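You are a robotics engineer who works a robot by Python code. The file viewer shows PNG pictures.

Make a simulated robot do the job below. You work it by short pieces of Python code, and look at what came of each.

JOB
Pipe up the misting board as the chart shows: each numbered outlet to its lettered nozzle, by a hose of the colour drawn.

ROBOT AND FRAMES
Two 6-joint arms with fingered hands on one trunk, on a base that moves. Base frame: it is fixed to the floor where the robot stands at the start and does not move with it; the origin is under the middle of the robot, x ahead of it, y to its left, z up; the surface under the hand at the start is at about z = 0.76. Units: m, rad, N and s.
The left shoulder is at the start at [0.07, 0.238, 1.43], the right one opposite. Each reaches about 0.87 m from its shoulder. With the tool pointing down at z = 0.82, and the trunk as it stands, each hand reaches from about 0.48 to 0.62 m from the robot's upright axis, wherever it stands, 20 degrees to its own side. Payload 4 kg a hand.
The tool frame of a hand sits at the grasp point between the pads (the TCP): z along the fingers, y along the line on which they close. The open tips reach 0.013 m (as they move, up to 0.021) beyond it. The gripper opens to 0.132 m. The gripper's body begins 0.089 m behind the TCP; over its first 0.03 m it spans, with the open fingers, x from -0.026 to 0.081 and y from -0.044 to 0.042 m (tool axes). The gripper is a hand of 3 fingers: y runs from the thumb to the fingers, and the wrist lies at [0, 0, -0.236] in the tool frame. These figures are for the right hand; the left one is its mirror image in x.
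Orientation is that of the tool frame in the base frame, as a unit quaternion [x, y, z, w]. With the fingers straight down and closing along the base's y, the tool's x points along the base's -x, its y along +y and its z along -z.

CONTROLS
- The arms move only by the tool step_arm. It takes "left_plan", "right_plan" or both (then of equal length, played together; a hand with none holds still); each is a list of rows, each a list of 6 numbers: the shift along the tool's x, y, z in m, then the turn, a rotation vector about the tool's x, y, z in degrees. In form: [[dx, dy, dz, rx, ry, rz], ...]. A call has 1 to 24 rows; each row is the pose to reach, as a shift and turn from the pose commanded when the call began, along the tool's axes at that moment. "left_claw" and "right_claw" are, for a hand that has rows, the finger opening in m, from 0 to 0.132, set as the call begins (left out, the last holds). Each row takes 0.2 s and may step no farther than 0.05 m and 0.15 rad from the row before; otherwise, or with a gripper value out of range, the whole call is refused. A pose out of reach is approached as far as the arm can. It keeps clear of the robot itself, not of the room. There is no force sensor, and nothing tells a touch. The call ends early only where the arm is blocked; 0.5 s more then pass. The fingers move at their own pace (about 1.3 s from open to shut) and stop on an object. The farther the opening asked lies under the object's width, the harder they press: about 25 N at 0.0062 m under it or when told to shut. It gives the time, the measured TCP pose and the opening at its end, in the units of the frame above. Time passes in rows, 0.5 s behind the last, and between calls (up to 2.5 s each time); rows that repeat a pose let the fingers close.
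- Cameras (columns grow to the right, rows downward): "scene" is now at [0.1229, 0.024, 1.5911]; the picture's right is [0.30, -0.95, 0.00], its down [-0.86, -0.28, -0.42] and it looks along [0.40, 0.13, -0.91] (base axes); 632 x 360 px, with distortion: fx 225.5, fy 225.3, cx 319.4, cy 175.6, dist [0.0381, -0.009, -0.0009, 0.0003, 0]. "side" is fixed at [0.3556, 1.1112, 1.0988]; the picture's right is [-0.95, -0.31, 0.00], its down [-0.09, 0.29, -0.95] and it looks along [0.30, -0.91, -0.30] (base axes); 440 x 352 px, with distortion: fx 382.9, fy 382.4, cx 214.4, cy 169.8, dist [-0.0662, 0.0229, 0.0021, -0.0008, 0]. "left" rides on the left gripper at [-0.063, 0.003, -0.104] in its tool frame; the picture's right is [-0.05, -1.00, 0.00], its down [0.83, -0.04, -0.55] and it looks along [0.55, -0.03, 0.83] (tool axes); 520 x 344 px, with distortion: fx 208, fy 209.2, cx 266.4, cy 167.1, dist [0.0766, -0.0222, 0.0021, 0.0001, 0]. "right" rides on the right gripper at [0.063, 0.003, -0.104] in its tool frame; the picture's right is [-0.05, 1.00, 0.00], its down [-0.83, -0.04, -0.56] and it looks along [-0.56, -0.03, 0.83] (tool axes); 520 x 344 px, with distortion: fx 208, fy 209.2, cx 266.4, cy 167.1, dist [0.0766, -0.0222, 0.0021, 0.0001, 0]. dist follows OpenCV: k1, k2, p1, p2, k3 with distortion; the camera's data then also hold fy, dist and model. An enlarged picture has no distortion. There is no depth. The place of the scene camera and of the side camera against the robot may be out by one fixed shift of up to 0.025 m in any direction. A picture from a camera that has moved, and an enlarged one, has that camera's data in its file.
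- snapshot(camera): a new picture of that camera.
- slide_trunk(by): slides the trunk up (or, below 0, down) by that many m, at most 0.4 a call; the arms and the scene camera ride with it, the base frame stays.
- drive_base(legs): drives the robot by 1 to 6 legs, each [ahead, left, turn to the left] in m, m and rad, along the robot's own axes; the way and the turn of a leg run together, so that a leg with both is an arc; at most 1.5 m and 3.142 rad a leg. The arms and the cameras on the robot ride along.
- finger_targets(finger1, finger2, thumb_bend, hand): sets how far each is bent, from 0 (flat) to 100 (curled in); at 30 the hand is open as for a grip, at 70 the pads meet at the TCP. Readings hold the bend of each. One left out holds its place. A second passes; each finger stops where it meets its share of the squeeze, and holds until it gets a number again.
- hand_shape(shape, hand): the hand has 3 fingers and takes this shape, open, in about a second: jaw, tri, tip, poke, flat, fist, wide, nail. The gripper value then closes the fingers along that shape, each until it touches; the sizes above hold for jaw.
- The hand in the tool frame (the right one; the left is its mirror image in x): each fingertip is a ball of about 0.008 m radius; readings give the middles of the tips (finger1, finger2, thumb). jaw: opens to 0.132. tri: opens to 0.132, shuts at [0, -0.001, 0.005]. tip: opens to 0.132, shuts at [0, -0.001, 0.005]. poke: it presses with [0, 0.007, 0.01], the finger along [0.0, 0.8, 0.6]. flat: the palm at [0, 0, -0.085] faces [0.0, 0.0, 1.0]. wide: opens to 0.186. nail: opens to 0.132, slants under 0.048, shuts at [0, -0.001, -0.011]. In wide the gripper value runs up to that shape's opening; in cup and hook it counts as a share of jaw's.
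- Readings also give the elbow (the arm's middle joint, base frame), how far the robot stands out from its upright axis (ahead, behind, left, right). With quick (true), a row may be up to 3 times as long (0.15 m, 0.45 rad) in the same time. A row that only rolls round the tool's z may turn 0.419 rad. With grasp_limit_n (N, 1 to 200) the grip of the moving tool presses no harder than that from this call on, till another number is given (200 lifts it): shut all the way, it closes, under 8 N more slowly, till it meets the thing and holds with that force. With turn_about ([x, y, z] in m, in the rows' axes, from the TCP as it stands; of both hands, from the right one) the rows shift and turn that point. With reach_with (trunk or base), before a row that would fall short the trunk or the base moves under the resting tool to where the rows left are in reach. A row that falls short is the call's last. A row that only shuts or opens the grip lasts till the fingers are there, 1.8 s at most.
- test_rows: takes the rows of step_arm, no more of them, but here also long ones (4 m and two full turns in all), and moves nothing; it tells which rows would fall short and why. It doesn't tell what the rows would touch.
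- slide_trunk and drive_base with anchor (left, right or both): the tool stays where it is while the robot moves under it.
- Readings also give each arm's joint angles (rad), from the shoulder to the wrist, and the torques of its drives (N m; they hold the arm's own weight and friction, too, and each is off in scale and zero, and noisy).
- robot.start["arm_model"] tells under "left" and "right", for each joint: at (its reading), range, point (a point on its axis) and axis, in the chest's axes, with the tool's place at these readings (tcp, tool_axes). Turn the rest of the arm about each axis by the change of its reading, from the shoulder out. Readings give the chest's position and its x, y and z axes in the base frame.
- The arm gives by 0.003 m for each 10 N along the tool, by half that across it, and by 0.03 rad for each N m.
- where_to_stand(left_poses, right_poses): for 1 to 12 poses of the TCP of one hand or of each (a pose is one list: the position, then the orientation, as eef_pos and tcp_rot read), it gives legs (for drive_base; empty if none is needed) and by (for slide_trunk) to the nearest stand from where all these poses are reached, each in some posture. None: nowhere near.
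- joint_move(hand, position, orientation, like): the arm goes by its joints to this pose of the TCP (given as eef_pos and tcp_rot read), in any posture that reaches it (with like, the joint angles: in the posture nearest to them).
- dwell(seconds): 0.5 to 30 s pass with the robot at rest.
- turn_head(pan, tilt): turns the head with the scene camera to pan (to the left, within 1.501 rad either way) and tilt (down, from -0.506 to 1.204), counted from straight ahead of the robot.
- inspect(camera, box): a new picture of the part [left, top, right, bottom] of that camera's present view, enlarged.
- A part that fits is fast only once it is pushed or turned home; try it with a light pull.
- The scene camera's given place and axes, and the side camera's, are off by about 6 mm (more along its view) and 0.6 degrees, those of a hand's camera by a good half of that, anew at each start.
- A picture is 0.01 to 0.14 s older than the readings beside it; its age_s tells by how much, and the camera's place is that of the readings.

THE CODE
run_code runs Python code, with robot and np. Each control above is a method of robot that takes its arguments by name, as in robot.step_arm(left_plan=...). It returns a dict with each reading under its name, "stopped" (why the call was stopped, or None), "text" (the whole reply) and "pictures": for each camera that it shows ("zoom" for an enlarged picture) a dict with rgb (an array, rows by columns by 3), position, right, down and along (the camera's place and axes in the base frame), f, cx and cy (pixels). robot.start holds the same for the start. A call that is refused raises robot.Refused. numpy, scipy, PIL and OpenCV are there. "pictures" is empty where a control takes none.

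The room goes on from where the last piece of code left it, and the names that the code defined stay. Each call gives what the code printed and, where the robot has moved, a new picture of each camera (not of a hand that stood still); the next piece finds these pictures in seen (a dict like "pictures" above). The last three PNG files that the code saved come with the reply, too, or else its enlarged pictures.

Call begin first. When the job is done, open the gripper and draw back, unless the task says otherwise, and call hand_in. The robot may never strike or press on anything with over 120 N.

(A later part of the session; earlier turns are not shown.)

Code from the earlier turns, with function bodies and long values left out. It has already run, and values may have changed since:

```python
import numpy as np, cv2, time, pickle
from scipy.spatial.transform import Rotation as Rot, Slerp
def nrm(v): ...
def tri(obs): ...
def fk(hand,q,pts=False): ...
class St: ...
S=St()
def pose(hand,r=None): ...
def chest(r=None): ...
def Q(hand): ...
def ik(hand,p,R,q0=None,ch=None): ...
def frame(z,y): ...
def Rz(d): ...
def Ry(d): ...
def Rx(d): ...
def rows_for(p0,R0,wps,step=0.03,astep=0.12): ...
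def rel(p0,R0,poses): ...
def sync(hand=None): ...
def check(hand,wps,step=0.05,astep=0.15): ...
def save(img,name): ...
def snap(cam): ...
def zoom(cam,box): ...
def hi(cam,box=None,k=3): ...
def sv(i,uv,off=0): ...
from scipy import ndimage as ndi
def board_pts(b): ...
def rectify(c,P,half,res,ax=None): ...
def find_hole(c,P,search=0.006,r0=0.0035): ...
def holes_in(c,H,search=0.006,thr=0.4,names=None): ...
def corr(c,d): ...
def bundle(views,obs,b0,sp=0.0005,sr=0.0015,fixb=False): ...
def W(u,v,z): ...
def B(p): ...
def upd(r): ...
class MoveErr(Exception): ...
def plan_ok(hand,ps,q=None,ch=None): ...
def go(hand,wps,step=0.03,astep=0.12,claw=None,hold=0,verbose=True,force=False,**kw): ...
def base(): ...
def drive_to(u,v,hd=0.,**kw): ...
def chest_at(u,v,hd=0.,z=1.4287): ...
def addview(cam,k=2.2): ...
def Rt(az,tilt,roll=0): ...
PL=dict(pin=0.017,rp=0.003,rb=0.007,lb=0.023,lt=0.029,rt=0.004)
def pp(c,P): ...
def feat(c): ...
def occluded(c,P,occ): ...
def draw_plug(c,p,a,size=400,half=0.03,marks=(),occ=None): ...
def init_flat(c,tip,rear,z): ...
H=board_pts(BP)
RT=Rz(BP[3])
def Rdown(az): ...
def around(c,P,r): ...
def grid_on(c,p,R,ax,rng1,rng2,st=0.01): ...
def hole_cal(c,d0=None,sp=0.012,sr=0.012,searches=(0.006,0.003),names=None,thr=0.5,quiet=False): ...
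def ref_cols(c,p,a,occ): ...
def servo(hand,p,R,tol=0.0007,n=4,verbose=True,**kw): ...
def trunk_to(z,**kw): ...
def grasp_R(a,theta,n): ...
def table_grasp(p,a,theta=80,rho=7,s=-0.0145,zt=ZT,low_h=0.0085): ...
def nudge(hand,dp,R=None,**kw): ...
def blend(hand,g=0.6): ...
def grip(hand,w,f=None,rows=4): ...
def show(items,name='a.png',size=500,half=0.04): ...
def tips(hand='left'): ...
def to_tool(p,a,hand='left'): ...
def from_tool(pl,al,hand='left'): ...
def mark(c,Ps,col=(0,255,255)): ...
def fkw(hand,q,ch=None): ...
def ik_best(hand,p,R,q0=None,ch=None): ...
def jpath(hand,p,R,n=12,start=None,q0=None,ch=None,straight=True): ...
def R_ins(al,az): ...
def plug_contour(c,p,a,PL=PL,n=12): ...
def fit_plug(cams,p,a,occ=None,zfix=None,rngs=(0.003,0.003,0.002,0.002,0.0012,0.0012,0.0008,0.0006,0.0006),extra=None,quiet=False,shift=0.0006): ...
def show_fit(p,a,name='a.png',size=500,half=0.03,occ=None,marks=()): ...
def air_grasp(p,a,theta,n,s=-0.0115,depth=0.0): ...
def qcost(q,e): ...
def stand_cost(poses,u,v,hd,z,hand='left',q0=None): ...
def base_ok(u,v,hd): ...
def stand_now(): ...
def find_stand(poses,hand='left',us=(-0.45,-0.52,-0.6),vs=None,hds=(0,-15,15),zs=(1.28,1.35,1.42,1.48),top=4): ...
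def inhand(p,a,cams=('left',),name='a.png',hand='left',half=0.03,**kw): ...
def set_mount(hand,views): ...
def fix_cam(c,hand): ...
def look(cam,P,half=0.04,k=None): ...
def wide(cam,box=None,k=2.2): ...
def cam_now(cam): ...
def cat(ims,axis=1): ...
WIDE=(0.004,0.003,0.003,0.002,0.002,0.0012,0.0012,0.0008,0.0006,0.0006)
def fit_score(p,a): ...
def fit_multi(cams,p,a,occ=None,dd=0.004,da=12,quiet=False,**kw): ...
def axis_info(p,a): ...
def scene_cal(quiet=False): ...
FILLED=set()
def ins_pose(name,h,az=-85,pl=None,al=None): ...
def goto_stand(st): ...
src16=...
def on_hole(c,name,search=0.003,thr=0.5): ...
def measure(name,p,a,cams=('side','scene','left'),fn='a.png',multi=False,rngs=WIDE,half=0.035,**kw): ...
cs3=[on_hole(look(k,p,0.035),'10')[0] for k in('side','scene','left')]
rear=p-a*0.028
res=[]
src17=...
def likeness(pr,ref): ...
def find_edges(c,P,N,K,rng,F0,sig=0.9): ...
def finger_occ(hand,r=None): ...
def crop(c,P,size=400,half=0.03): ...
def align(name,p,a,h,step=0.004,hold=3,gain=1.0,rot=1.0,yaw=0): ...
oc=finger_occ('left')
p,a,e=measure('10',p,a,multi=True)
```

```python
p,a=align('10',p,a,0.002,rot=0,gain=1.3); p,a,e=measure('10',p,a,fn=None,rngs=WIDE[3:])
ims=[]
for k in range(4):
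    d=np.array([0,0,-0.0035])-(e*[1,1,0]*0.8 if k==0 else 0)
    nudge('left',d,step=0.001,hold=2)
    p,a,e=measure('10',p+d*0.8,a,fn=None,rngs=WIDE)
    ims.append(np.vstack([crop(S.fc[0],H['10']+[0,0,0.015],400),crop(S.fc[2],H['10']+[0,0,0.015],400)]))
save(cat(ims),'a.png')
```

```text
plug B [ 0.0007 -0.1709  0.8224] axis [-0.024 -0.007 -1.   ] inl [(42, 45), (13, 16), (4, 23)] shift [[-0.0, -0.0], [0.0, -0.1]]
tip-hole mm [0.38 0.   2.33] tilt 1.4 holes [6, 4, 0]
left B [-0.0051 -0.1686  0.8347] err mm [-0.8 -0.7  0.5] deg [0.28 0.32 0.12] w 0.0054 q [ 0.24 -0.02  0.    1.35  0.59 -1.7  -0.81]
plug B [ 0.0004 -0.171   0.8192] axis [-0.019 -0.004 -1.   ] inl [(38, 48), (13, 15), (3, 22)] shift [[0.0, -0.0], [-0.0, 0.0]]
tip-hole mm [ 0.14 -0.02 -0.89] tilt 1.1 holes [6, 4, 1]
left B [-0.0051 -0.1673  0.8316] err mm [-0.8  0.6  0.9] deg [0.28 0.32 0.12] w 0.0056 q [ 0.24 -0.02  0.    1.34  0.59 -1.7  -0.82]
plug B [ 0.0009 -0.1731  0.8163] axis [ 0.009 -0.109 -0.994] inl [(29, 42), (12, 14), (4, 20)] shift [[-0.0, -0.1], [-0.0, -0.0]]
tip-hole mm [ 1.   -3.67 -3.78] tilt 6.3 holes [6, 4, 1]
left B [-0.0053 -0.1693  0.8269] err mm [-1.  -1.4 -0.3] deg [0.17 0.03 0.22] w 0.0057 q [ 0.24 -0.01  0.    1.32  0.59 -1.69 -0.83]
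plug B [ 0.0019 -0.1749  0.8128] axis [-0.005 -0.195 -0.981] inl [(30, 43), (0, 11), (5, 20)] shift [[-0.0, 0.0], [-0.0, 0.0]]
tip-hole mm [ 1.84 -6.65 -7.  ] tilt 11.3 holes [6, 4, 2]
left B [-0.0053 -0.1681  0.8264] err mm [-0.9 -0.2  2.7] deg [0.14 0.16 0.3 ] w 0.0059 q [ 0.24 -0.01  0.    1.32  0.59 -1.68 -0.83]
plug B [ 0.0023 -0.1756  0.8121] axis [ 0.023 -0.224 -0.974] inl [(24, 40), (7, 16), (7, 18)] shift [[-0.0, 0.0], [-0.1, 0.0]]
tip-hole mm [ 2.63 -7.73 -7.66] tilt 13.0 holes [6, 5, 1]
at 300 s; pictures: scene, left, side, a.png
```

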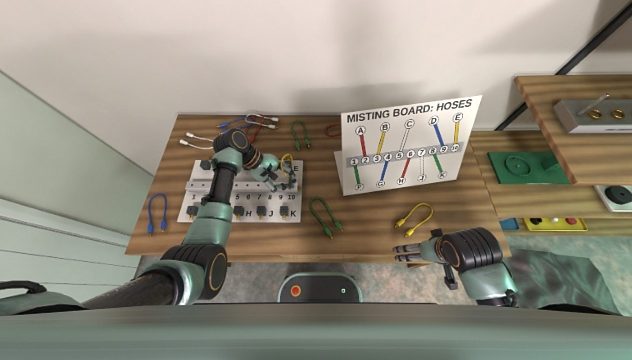

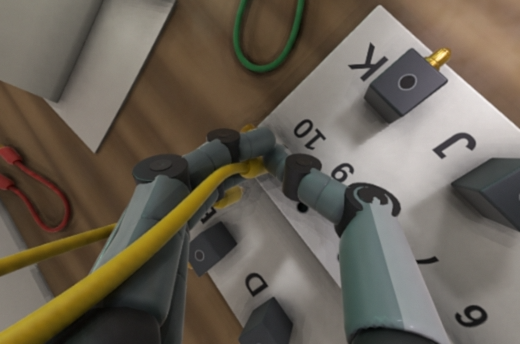

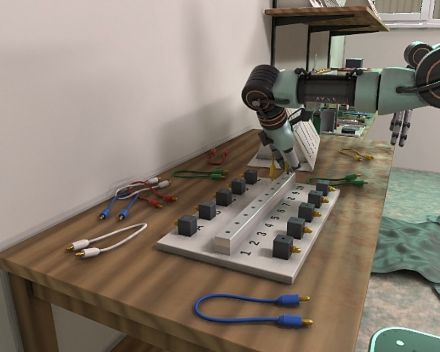

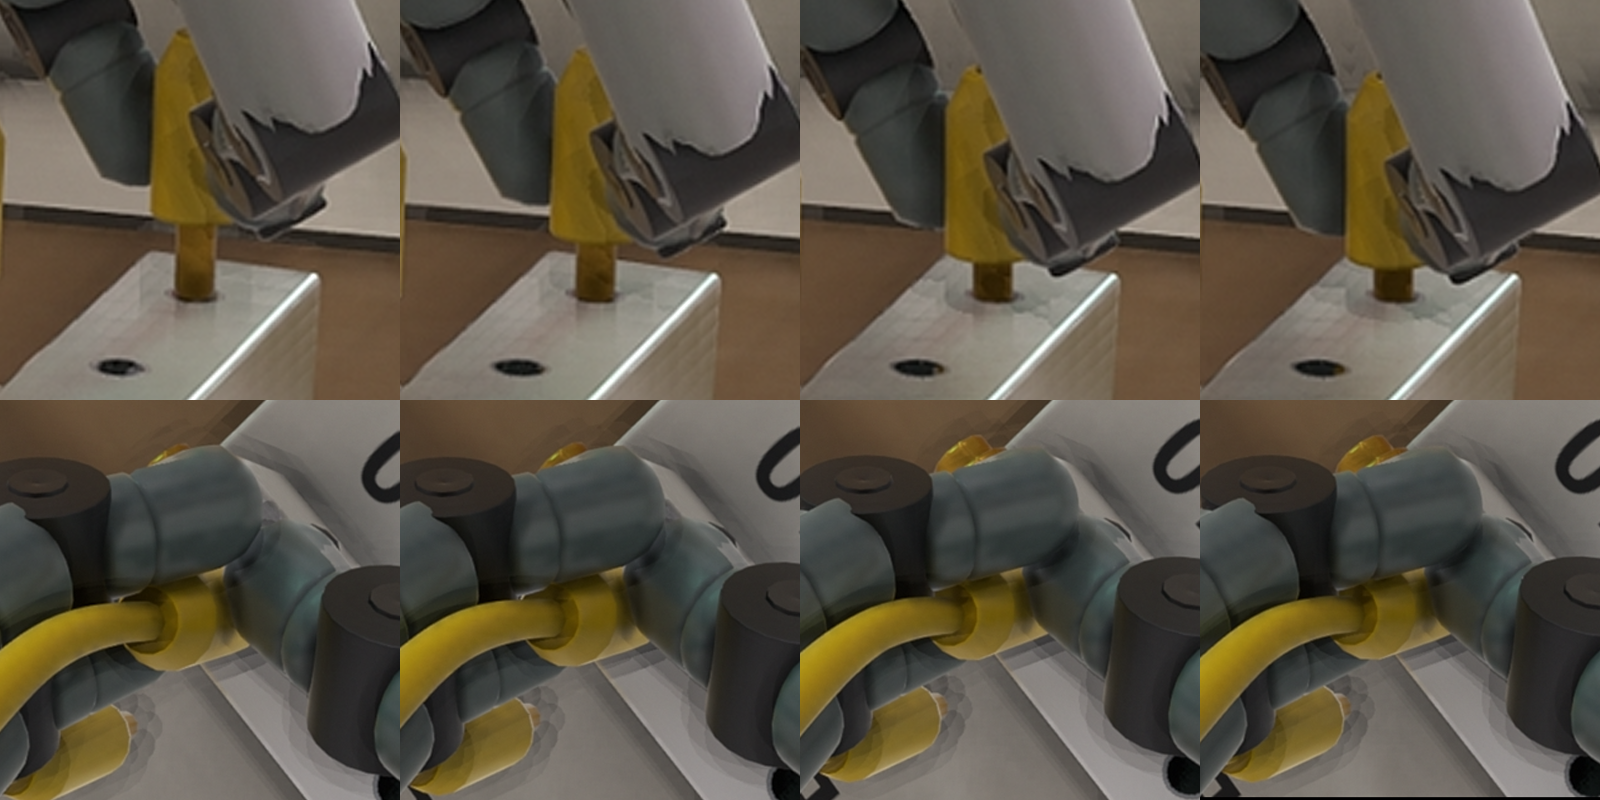

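```python
ims=[]
for k in range(4):
    r=nudge('left',[0,0,-0.002],step=0.001,hold=3)
    P=H['10']+[0,0,0.015]
    ims.append(np.vstack([crop(look('side',P,0.03),P,400),crop(look('left',P,0.03),P,400)]))
    err=(pose('left')[0]-S.cmd['left'][0])[2]
    if err>0.007: break
save(cat(ims),'a.png'); print(S.r['left_fingertips'])
```

```text
left B [-0.0054 -0.1695  0.8251] err mm [-1.  -1.6  3.4] deg [0.16 0.   0.12] w 0.006 q [ 0.24 -0.01  0.    1.31  0.59 -1.68 -0.83]
left B [-0.0065 -0.1693  0.8254] err mm [-2.2 -1.4  5.7] deg [ 0.1  -0.14  0.17] w 0.0063 q [ 0.24 -0.01  0.    1.31  0.59 -1.67 -0.84]
left B [-0.0055 -0.1683  0.8236] err mm [-1.2 -0.5  5.9] deg [-0.05 -0.33  0.24] w 0.0064 q [ 0.24 -0.01  0.    1.31  0.59 -1.67 -0.84]
left B [-0.0064 -0.1682  0.8221] err mm [-2.  -0.3  6.4] deg [ 0.08 -0.42  0.14] w 0.0067 q [ 0.24 -0.01  0.    1.3   0.59 -1.66 -0.84]
[[-0.0113, 0.0019, 0.0004], [0.0117, 0.015, 0.006], [0.0001, -0.0063, 0.0012]]
at 304 s; pictures: scene, left, side, a.png
```

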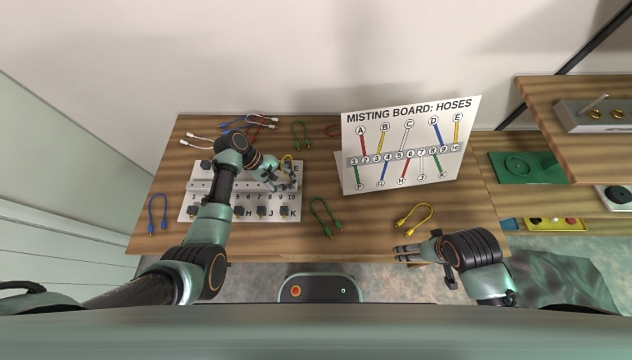

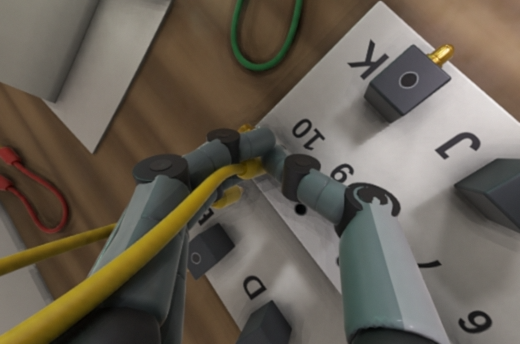

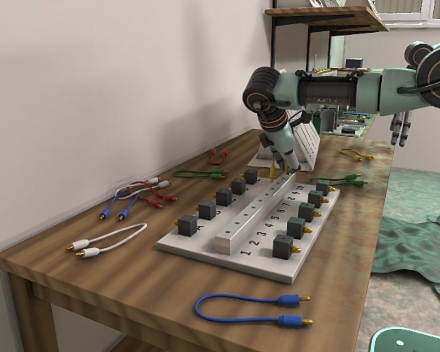

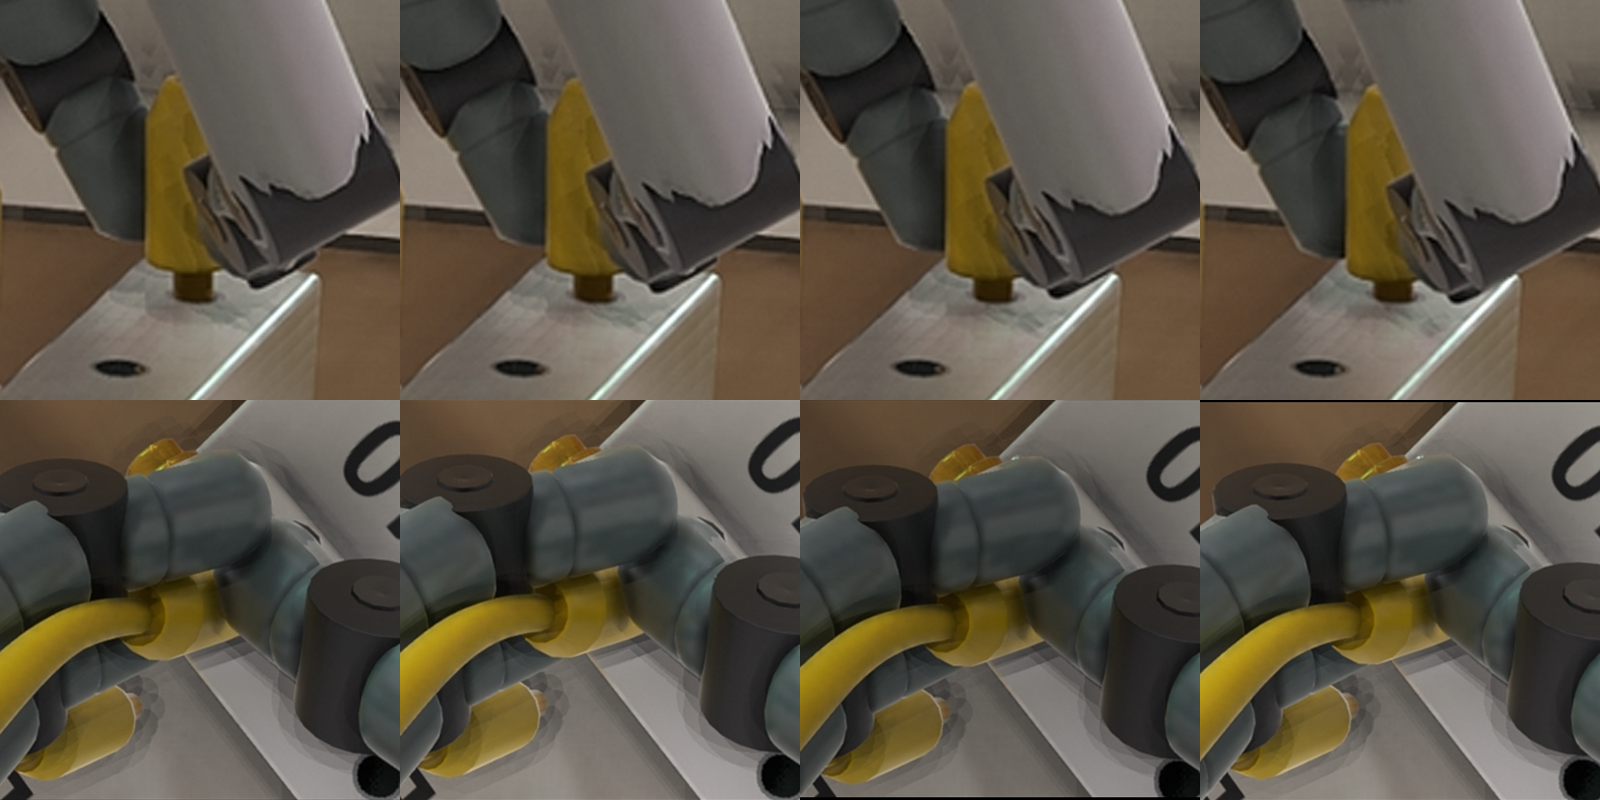

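```python
src17b=r'''
_pc_full=plug_contour if 'plug_contour_raw' not in globals() else plug_contour_raw
plug_contour_raw=_pc_full
def plug_contour(c,p,a,PL=PL,n=12):
    P,N,K=plug_contour_raw(c,p,a,PL,n)
    h=getattr(S,'hole',None)
    if h is not None:
        k=(P[:,2]>h[2]+0.0008)|(np.linalg.norm((P-h)[:,:2],axis=1)>0.02); P,N,K=P[k],N[k],K[k]
    return P,N,K
def seated(name,gap0=0.003,cams=('side','scene','left'),fn='a.png',quiet=False):
    """fit a plug whose pin is in the hole; returns the gap under its front face"""
    S.hole=H[name]; oc=finger_occ('left'); dn=np.array([0,0,-1.]); best=None
    cs=[on_hole(look(k,H[name]+[0,0,0.015],0.035),name)[0] if True else None for k in cams]
    def ex(p,a):
        x=p+a*(H[name][2]-0.003-p[2])/a[2]; return np.r_[(x-H[name])[:2]/0.0005,a[:2]/0.08]
    for g in (gap0,gap0+0.003,max(0,gap0-0.003)):
        p,a=fit_plug(cs,H[name]+[0,0,g],dn,occ=oc,rngs=WIDE[2:],shift=0.0004,extra=ex,quiet=True); s=fit_score(p,a)
        if best is None or s>best[0]: best=(s,p,a)
    p,a=fit_plug(cs,best[1],best[2],occ=oc,rngs=WIDE[6:],shift=0.0004,extra=ex,quiet=True)
    gap=p[2]-H[name][2]
    if not quiet: print(name,'gap mm',round(gap*1000,2),'axis',np.round(a@RT,3),'xy',np.round((p-H[name])@RT*1000,1)[:2],S.inl)
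    if fn: show_fit(p,a,fn,occ=oc,marks=[H[name]])
    S.hole=None; return gap,p,a
'''
open('lib17b.py','w').write(src17b); exec(src17b)
FILLED.add('10')
src16=src16.replace("if n not in FILLED or n==name","if n not in FILLED"); open('lib16.py','w').write(src16); exec(src16)
g,p,a=seated('10',0.0045,fn='b.png')
nudge('left',[0,0,0.0055],step=0.001,hold=3)
g,p,a=seated('10',0.0055)
```

```text
10 gap mm 4.06 axis [-0.043  0.015 -0.999] xy [0.8 0. ] [(22, 25), (0, 13), (17, 19)]
left B [-0.0064 -0.1683  0.8225] err mm [-2.  -0.4  1.3] deg [0.16 0.   0.12] w 0.0063 q [ 0.24 -0.01  0.    1.31  0.59 -1.67 -0.84]
10 gap mm 4.0 axis [-0.048  0.016 -0.999] xy [0.5 0.1] [(22, 24), (0, 12), (17, 19)]
at 306 s; pictures: scene, side, b.png, a.png
```

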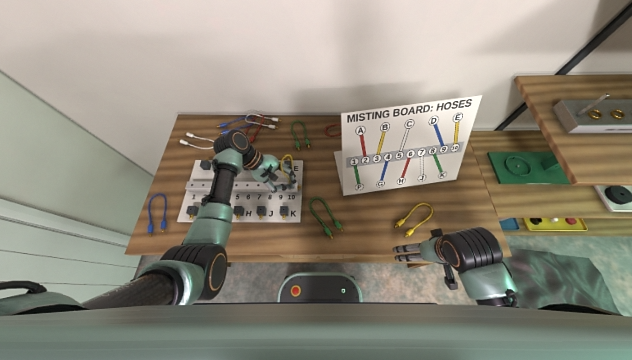

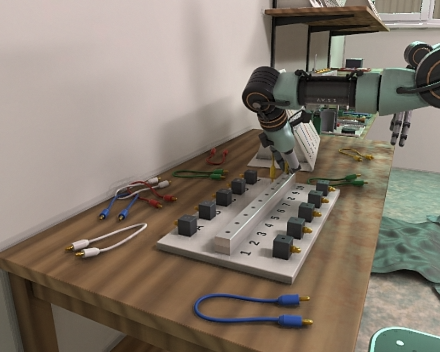

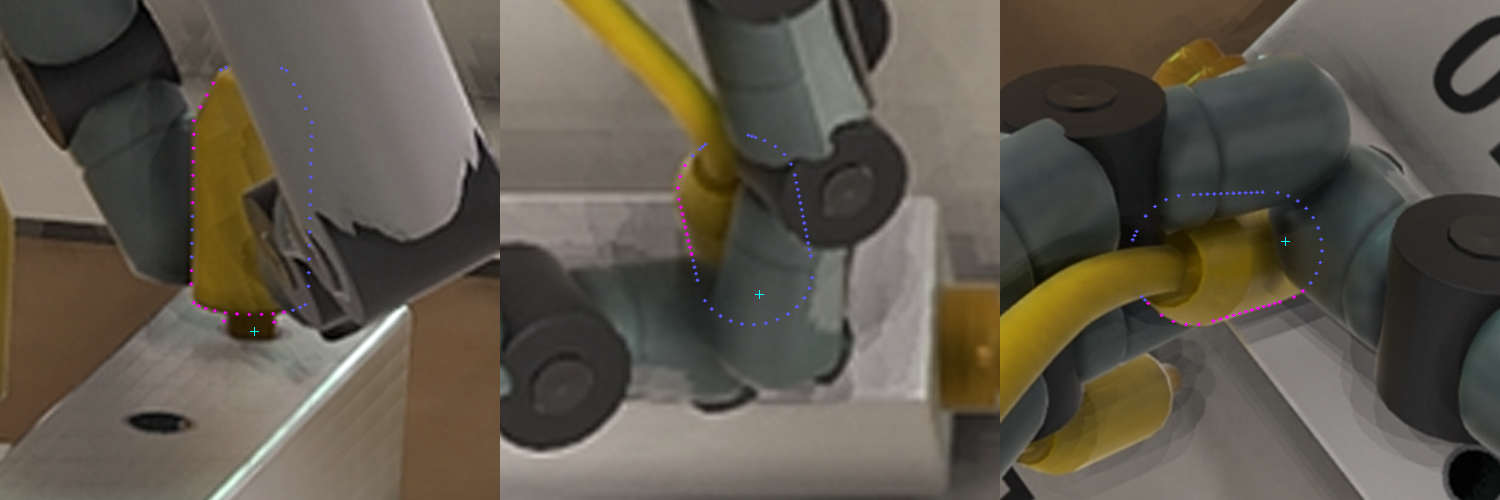

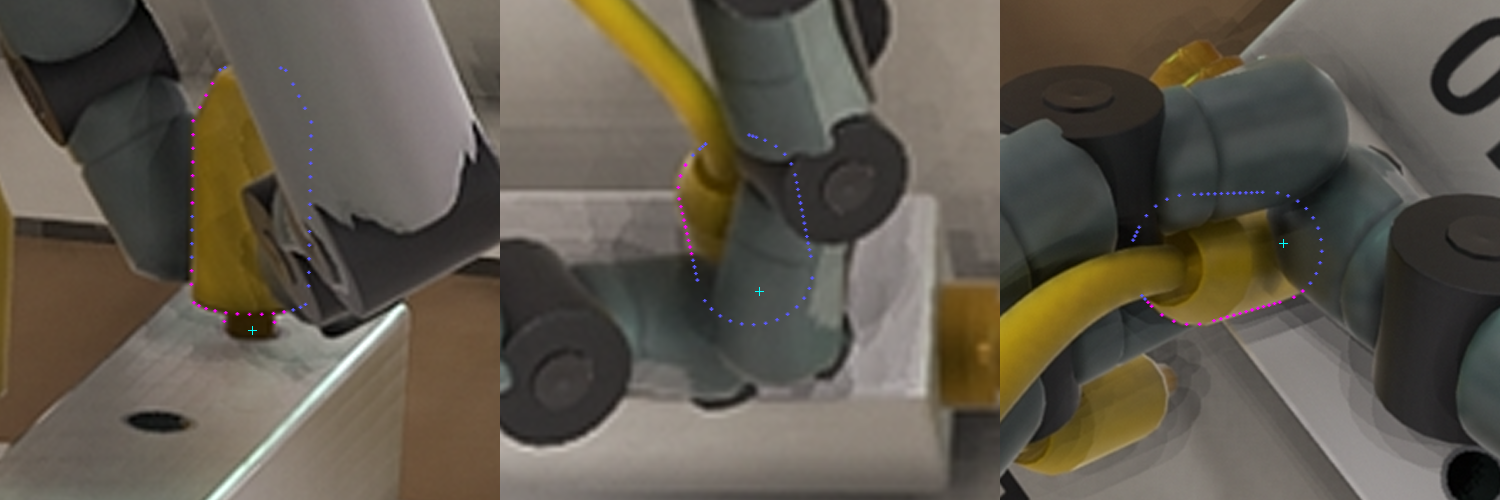

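```python
def stand_grasp(P,theta,az,s=-0.018,y0=None):
    """grip of an upright plug with its front face at P; the fingers point toward azimuth az when theta>0"""
    R=Rt(az,theta); t=np.radians(theta)
    if y0 is None: y0=0.5*(14.2-np.sqrt(14.2**2-(12*np.cos(t))**2))/1000
    return P+np.array([0,0,-s])-R@np.array([0,y0,0.0045]),R
Pp=H['10']+[0,0,0.004]
grip('left',0.028); sync('left')
pg,Rg=stand_grasp(Pp,8,-112,s=-0.018)
print(np.degrees(Rot.from_matrix(Rg@S.cmd['left'][1].T).as_rotvec())@RT,plan_ok('left',rows_for(*S.cmd['left'],[(pg,Rg)])))
print(find_stand([(pg,Rg)],us=(-0.47,),vs=(-0.3,-0.36,-0.42),hds=(0,),zs=(1.357,1.42)))
P=H['10']+[0,0,0.03]; save(cat([look('side',P,0.08)['rgb'],look('scene',P,0.08)['rgb']]),'a.png')
```

```text
grip 0.0294 [61.0, 61.0, 61.0] [[-12.2, 21.2, 4.9], [11.6, 22.3, 5.1], [-0.7, -24.5, 4.2]]
[28.8951  5.4599 24.8604] (9.093006304093021e-09, 0.11465318520570777, np.float64(0.13090482736653902), array([ 0.2019, -0.2868,  0.    ,  1.4645, -0.1489, -1.7194, -0.3454]))
0.33 0.0 (-0.47, -0.42, 0.0, 1.357) [ 0.19  0.12  0.    1.52  0.25 -1.77 -0.37]
0.37 0.0 (-0.47, -0.42, 0.0, 1.42) [ 0.2   0.1   0.    1.31  0.23 -1.57 -0.41]
0.76 0.55 (-0.47, -0.36, 0.0, 1.357) [ 0.19 -0.04  0.    1.53  0.09 -1.77 -0.36]
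0.77 0.51 (-0.47, -0.36, 0.0, 1.42) [ 0.2  -0.04  0.    1.32  0.1  -1.57 -0.38]
(-0.47, -0.42, 0, 1.357)
at 308 s; pictures: scene, left, side, a.png
```

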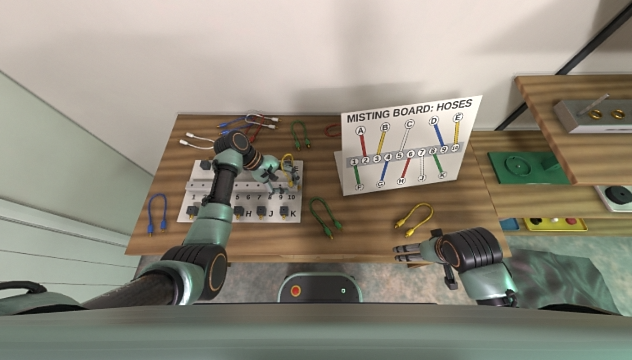

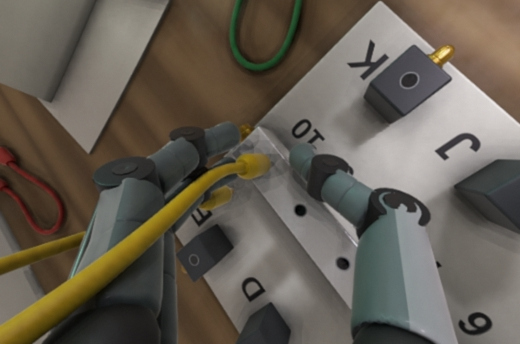

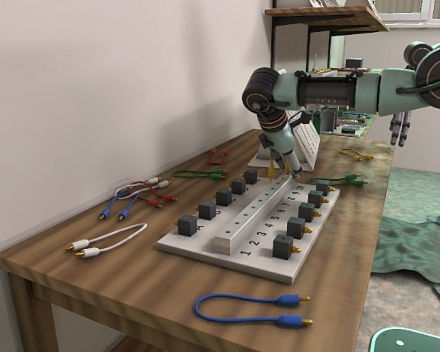

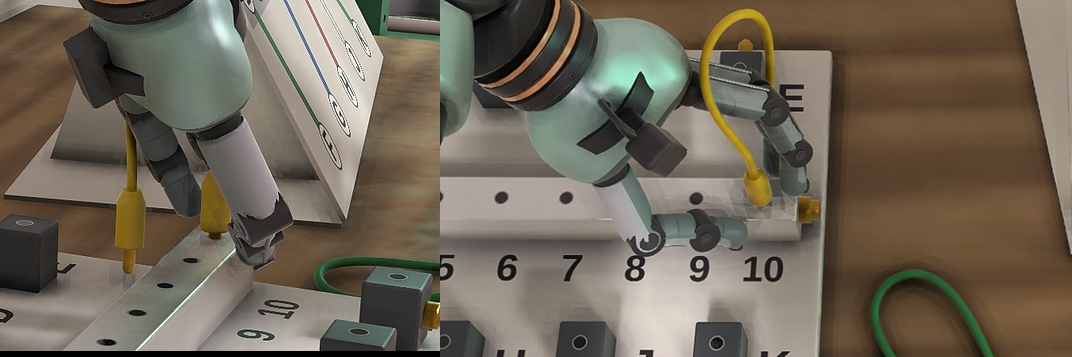

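```python
p0,R0=S.cmd['left']
go('left',[(p0-R0[:,2]*0.02+[0,0,0.003],R0),(p0-R0[:,2]*0.05+RT@np.array([-0.01,0.03,0.0]),R0),(p0-R0[:,2]*0.09+RT@np.array([-0.03,0.08,0.01]),R0)],step=0.008,hold=6)
P=H['10']+RT@np.array([0.03,0,0.03]); save(cat([look('side',P,0.10)['rgb'],look('scene',P,0.10)['rgb'],look('left',P,0.10)['rgb']]),'a.png')
```

```text
left B [-0.0237 -0.0372  0.9032] err mm [ 2.6 -0.4 -1. ] deg [0. 0. 0.] w 0.029 q [ 0.19  0.36  0.    1.56  0.98 -1.84 -0.72]
at 313 s; pictures: scene, left, side, a.png
```

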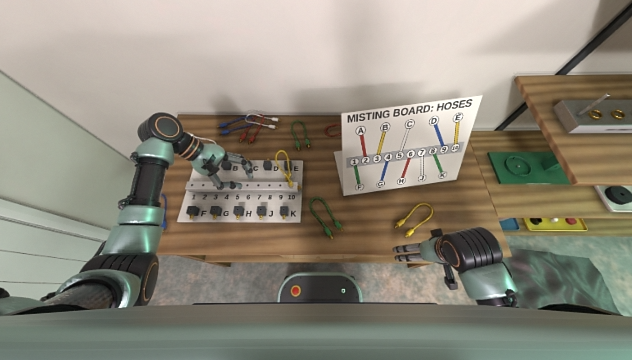

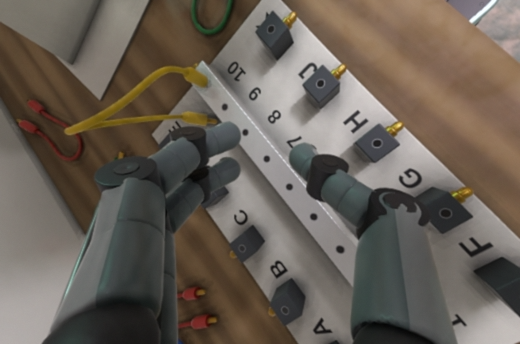

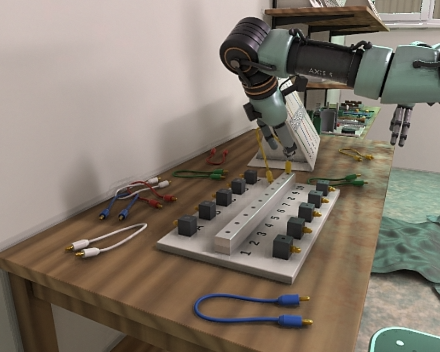

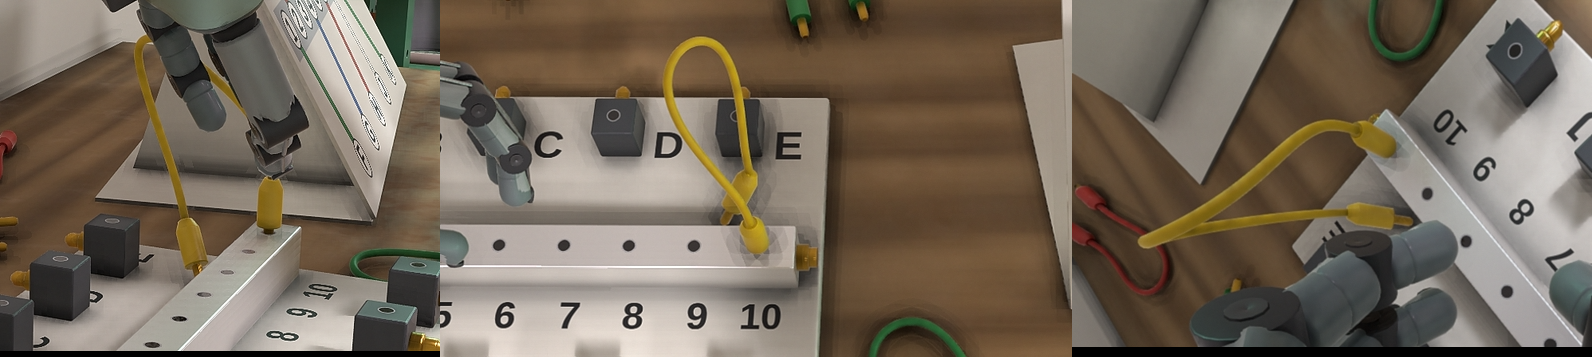

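```python
g,p,a=seated('10',0.004,fn=None)
cs3=[look('side',P,0.10),look('scene',P,0.10),look('left',P,0.10)]
print('apex',[np.round(x,4) for x in (B(tri([(cs3[0],(143,40)),(cs3[1],(700-440,40)),(cs3[2],(1143-1072,242))])[0]),)])
t2,e=tri([(cs3[1],(725-440,222)),(cs3[2],(1412-1072,222))]); r2,e2=tri([(cs3[0],(187,220)),(cs3[1],(749-440,172)),(cs3[2],(1347-1072,212))]); print(B(t2),e,B(r2),e2,np.linalg.norm(t2-r2))
p0,R0=S.cmd['left']
go('left',(W(-0.02,0.02,0.99),R0))
goto_stand((-0.47,-0.41,0,1.40))
pg,Rg=stand_grasp(H['10']+[0,0,g],-8,180,s=-0.020)
pre=pg+RT@np.array([-0.03,0,0.11])
wps=jpath('left',pre,Rg)+[(pg+RT@np.array([-0.025,0,0.03]),Rg)]
print(plan_ok('left',rows_for(*S.cmd['left'],wps+[(pg,Rg)])))
go('left',wps,claw=0.036,hold=2)
P=H['10']+RT@np.array([0.0,0,0.04]); save(cat([look('side',P,0.10)['rgb'],look('scene',P,0.10)['rgb'],look('left',P,0.07)['rgb']]),'a.png')
```

```text
10 gap mm 4.47 axis [ 0.006 -0.04  -0.999] xy [-0.1  0.3] [(48, 51), (50, 55), (46, 51)]
apex [array([ 0.0714, -0.1466,  0.9146])]
[ 0.0307 -0.1444  0.7733] [0.0005, 0.0005] [ 0.0466 -0.1623  0.8092] [0.001, 0.0004, 0.0008] 0.043210569474439166
left B [-0.0185  0.0202  0.9879] err mm [ 1.5  0.2 -2.1] deg [0. 0. 0.] w 0.029 q [ 0.27  0.57  0.    1.63  1.24 -1.93 -0.61]
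chest z 1.3988
base B [-0.4697 -0.4166] hd 0.66
(1.0697010293264713e-08, 0.06936396597278227, np.float64(0.12221439801091441), array([ 0.071 ,  0.0341,  0.    ,  1.5539,  0.0375, -1.4856, -1.5792]))
left B [-0.0281 -0.1684  0.8643] err mm [-2.4 -0.7 -0.7] deg [0.1  0.19 0.01] w 0.0363 q [-0.01  0.03  0.    1.74  0.03 -1.59 -1.57]
at 321 s; pictures: scene, right, left, side, a.png
```

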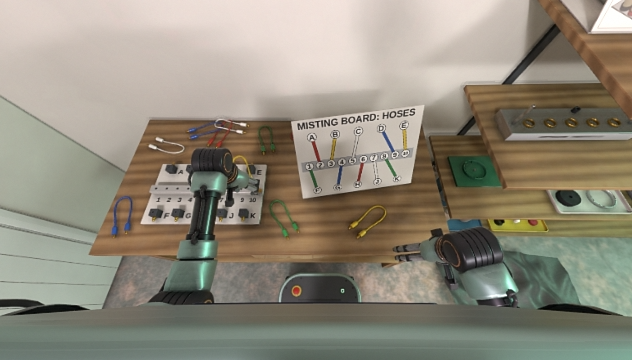

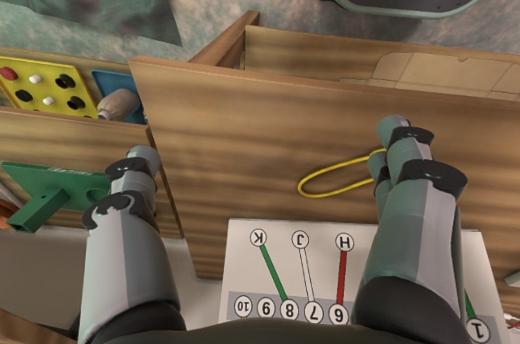

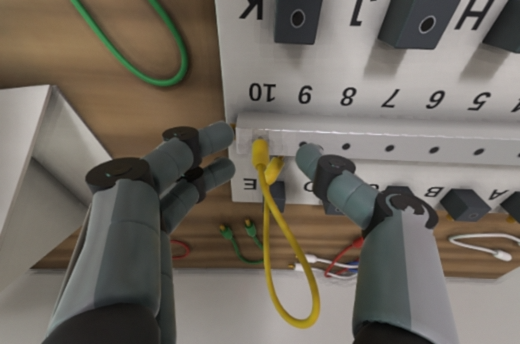

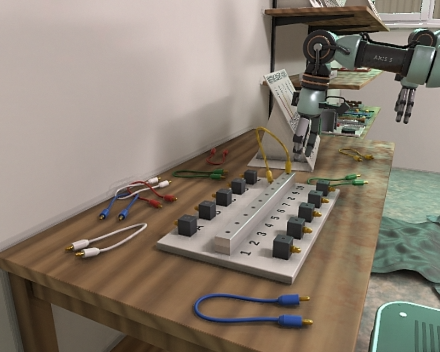

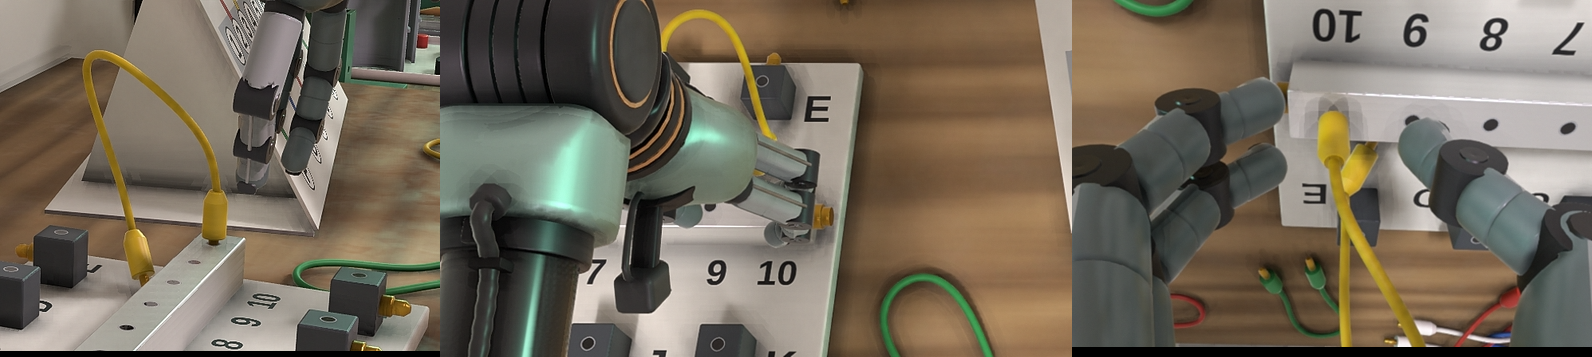

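```python
blend('left',0.7)
go('left',[(pg+[0,0,0.012],Rg),(pg,Rg)],step=0.006,hold=2,claw=0.028)
grip('left',0,f=30,rows=7)
g,p,a=seated('10',0.004,cams=('side','left'),fn='b.png')
for k in range(5):
    r=nudge('left',[0,0,-0.0025],step=0.001,hold=3)
    g,p,a=seated('10',max(g-0.001,0),cams=('side','left'))
    err=(pose('left')[0]-S.cmd['left'][0])[2]
    if err>0.011: break
print(S.r['left_fingertips'])
```

```text
left B [ 0.0003 -0.1661  0.8337] err mm [ 0.9  1.7 -1.3] deg [ 0.12 -0.15  0.01] w 0.0281 q [ 0.07  0.03  0.    1.56  0.03 -1.48 -1.58]
grip 0.0018 [68.0, 75.0, 69.0] [[-12.4, 12.4, 5.5], [12.3, -3.7, 1.0], [0.7, -7.1, 2.1]]
10 gap mm 4.56 axis [ 0.01   0.049 -0.999] xy [-0.3 -0.6] [(23, 28), (23, 28)]
left B [-0.0001 -0.1654  0.8328] err mm [0.5 2.3 0.3] deg [-0.35  0.04 -0.02] w 0.002 q [ 0.08  0.04  0.    1.55  0.04 -1.48 -1.58]
10 gap mm 4.56 axis [ 0.012  0.053 -0.999] xy [-0.2 -0.6] [(24, 28), (20, 26)]
left B [ 0.0008 -0.1653  0.8321] err mm [1.4 2.5 2.1] deg [-0.46  0.03 -0.03] w 0.002 q [ 0.08  0.04  0.    1.54  0.05 -1.48 -1.58]
10 gap mm 4.58 axis [ 0.016  0.062 -0.998] xy [-0.2 -0.6] [(21, 27), (22, 25)]
left B [-0.0005 -0.1659  0.8299] err mm [0.1 1.9 2.4] deg [-0.46  0.03 -0.03] w 0.0028 q [ 0.08  0.04  0.    1.54  0.05 -1.47 -1.58]
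10 gap mm 4.67 axis [ 0.025  0.054 -0.998] xy [-0.3 -0.5] [(21, 27), (18, 21)]
left B [-0.0006 -0.1661  0.8294] err mm [0.  1.7 4.4] deg [-0.33 -0.07 -0.14] w 0.0032 q [ 0.08  0.04  0.    1.53  0.04 -1.47 -1.58]
10 gap mm 4.57 axis [ 0.028  0.068 -0.997] xy [-0.1 -0.5] [(21, 27), (15, 18)]
left B [-0.0015 -0.1649  0.83  ] err mm [-0.9  2.9  7.5] deg [-0.34 -0.07 -0.02] w 0.0035 q [ 0.08  0.04  0.    1.53  0.05 -1.47 -1.58]
10 gap mm 4.35 axis [ 0.031  0.088 -0.996] xy [-0.1 -0.9] [(23, 30), (14, 23)]
[[-0.0121, 0.0127, 0.0064], [0.0117, -0.0055, -0.0013], [0.0002, -0.0055, -0.0001]]
at 339 s; pictures: scene, left, side, b.png, a.png
```

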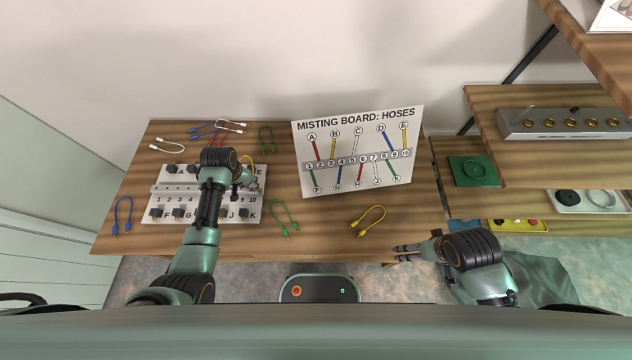

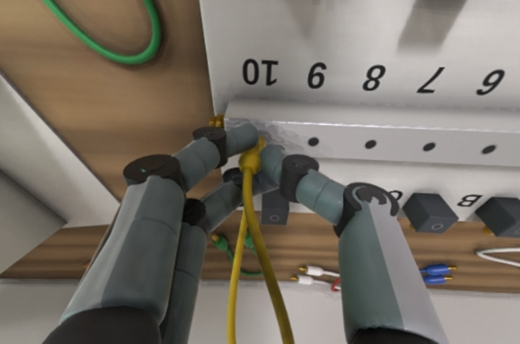

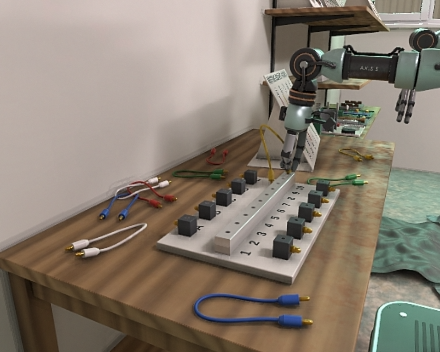

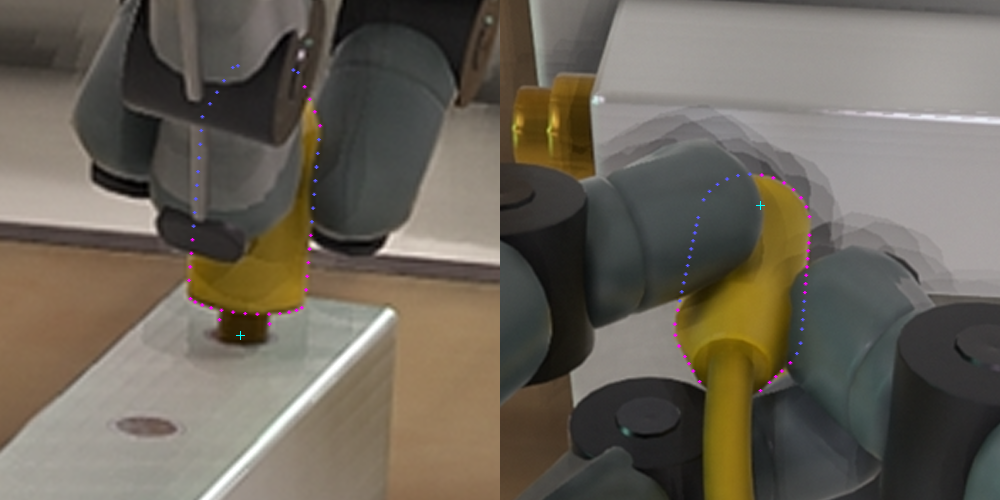

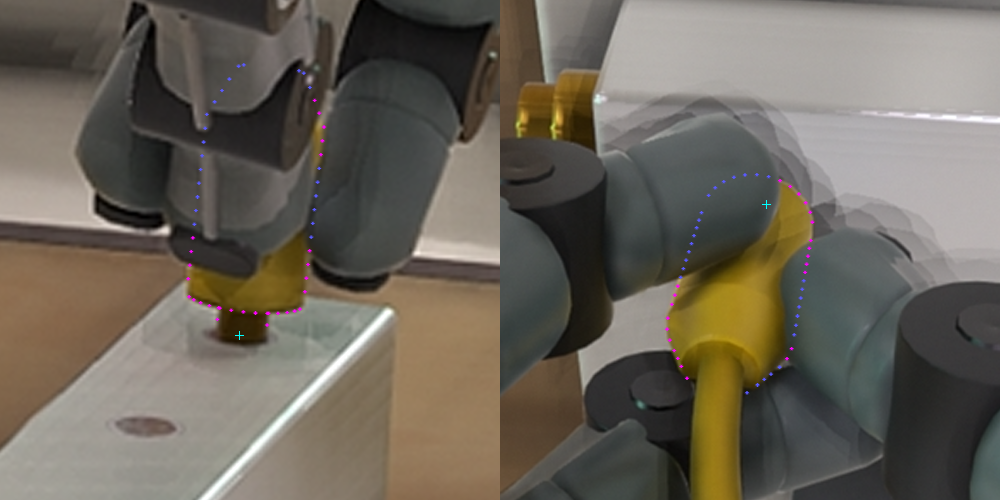

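```python
nudge('left',[0,0,0.007],step=0.002,hold=1)
grip('left',0.028); 
g,p,a=seated('10',0.004,cams=('side','left'),fn='b.png')
pl,al=to_tool(p,a); print('tool',pl*1000,al, 'axis at tip level',(pl+al*(0.0045-pl[2])/al[2])*1000)
print(S.r['left_joint torques'])
```

```text
left B [-0.0018 -0.1647  0.8288] err mm [-1.2  3.1 -0.7] deg [-0.25  0.28 -0.01] w 0.0032 q [ 0.07  0.04  0.    1.54  0.04 -1.48 -1.58]
grip 0.0285 [61.0, 61.0, 62.0] [[-12.3, 21.5, 4.5], [12.1, 21.6, 5.3], [0.8, -24.5, 4.2]]
10 gap mm 4.74 axis [ 0.02   0.015 -1.   ] xy [-0.3 -0.3] [(26, 30), (47, 51)]
tool [-3.6088  4.7933 17.215 ] [-0.1207 -0.0174  0.9925] axis at tip level [-2.0622  5.016   4.5   ]
[8.65, -0.63, 0.33, 5.03, -0.1, 0.03, -0.03]
at 342 s; pictures: scene, left, side, b.png
```

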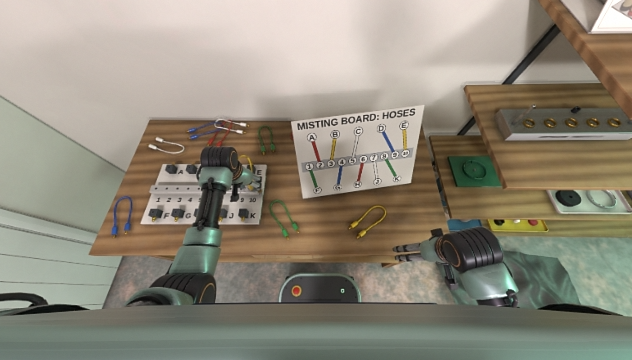

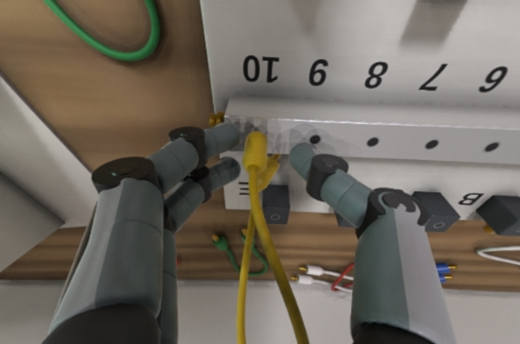

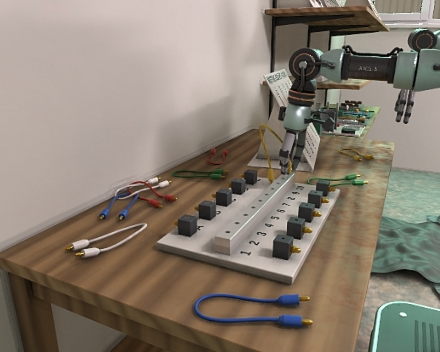

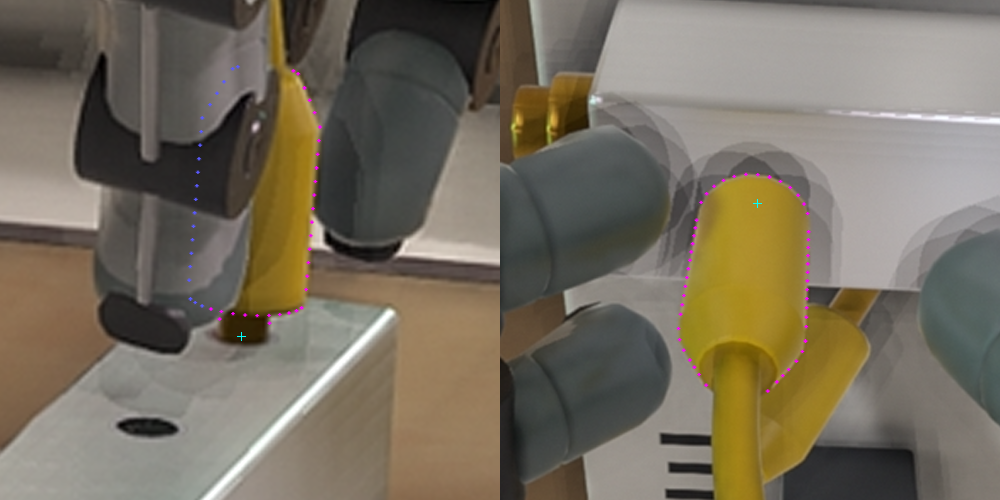

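```python
def tips_overlay(c,P,size=500,half=0.03):
    im=crop(c,P,size,half); u=pp(c,P)[0]; s=size/(2*half*c['f']/((P-c['position'])@c['along']))
    for T in tips():
        d=nrm(T-c['position']); e1=nrm(np.cross(d,[0.1,0.2,1])); e2=np.cross(d,e1)
        for t in np.linspace(0,2*np.pi,30):
            q=(pp(c,T+0.008*(np.cos(t)*e1+np.sin(t)*e2))[0]-u)*s+size/2; cv2.circle(im,(int(q[0]),int(q[1])),1,(0,255,0),-1)
    return im
def centre_on(p,a,s,y0,x0=0.0,n=3,tol=0.0005):
    """move so that the plug's axis point s sits at tool (x0,y0,0.0045); plug refitted in the hand camera"""
    for i in range(n):
        pm,Rm=pose('left'); d=(p+a*s)-(pm+Rm@np.array([x0,y0,0.0045]))
        print('  off',np.round(Rm.T@d*1000,1))
        if np.linalg.norm(d)<tol: break
        nudge('left',d*0.8,step=0.003,hold=2,verbose=False)
Pp=H['10']+[0,0,0.0047]; dn=np.array([0,0,-1.])
centre_on(Pp,dn,-0.016,0.002)
cl=look('left',Pp,0.03); i0=tips_overlay(cl,Pp+[0,0,0.015])
grip('left',0,f=4,rows=9)
g,p,a=seated('10',0.0047,cams=('side','left'),fn=None); i1=tips_overlay(look('left',Pp,0.03),Pp+[0,0,0.015])
for k in range(2):
    r=nudge('left',[0,0,-0.002],step=0.001,hold=3); g,p,a=seated('10',g,cams=('side','left'),fn=None)
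i2=draw_plug(S.fc[0],p,a,500)
save(cat([i0,i1,i2]),'a.png'); print(S.r['left_fingertips'])
```

```text
off [-1.1  2.5 -3. ]
  off [ 0.   2.4 -1. ]
  off [ 0.3 -0.9  0.6]
grip 0.0014 [68.0, 69.0, 70.0] [[-12.4, 10.8, 5.5], [11.7, 8.9, 5.9], [-0.1, -10.8, 5.1]]
10 gap mm 2.4 axis [-0.047  0.046 -0.998] xy [ 1.1 -0.1] [(9, 29), (26, 28)]
left B [ 0.0001 -0.1684  0.829 ] err mm [ 1.8  2.5 -1.2] deg [-0.22 -0.18 -0.01] w 0.0027 q [ 0.07  0.03  0.    1.54  0.03 -1.47 -1.58]
10 gap mm 4.88 axis [ 0.015  0.032 -0.999] xy [ 0.  -0.1] [(19, 26), (24, 31)]
left B [ 0.0003 -0.1683  0.8286] err mm [1.9 2.6 0.4] deg [-0.22 -0.18 -0.01] w 0.0024 q [ 0.07  0.03  0.    1.54  0.03 -1.47 -1.58]
10 gap mm 3.69 axis [-0.021  0.012 -1.   ] xy [ 0.5 -0.5] [(1, 27), (23, 35)]
[[-0.0124, 0.0108, 0.0055], [0.0125, 0.0092, 0.0053], [0.0003, -0.0112, 0.0041]]
at 349 s; pictures: scene, left, side, a.png
```

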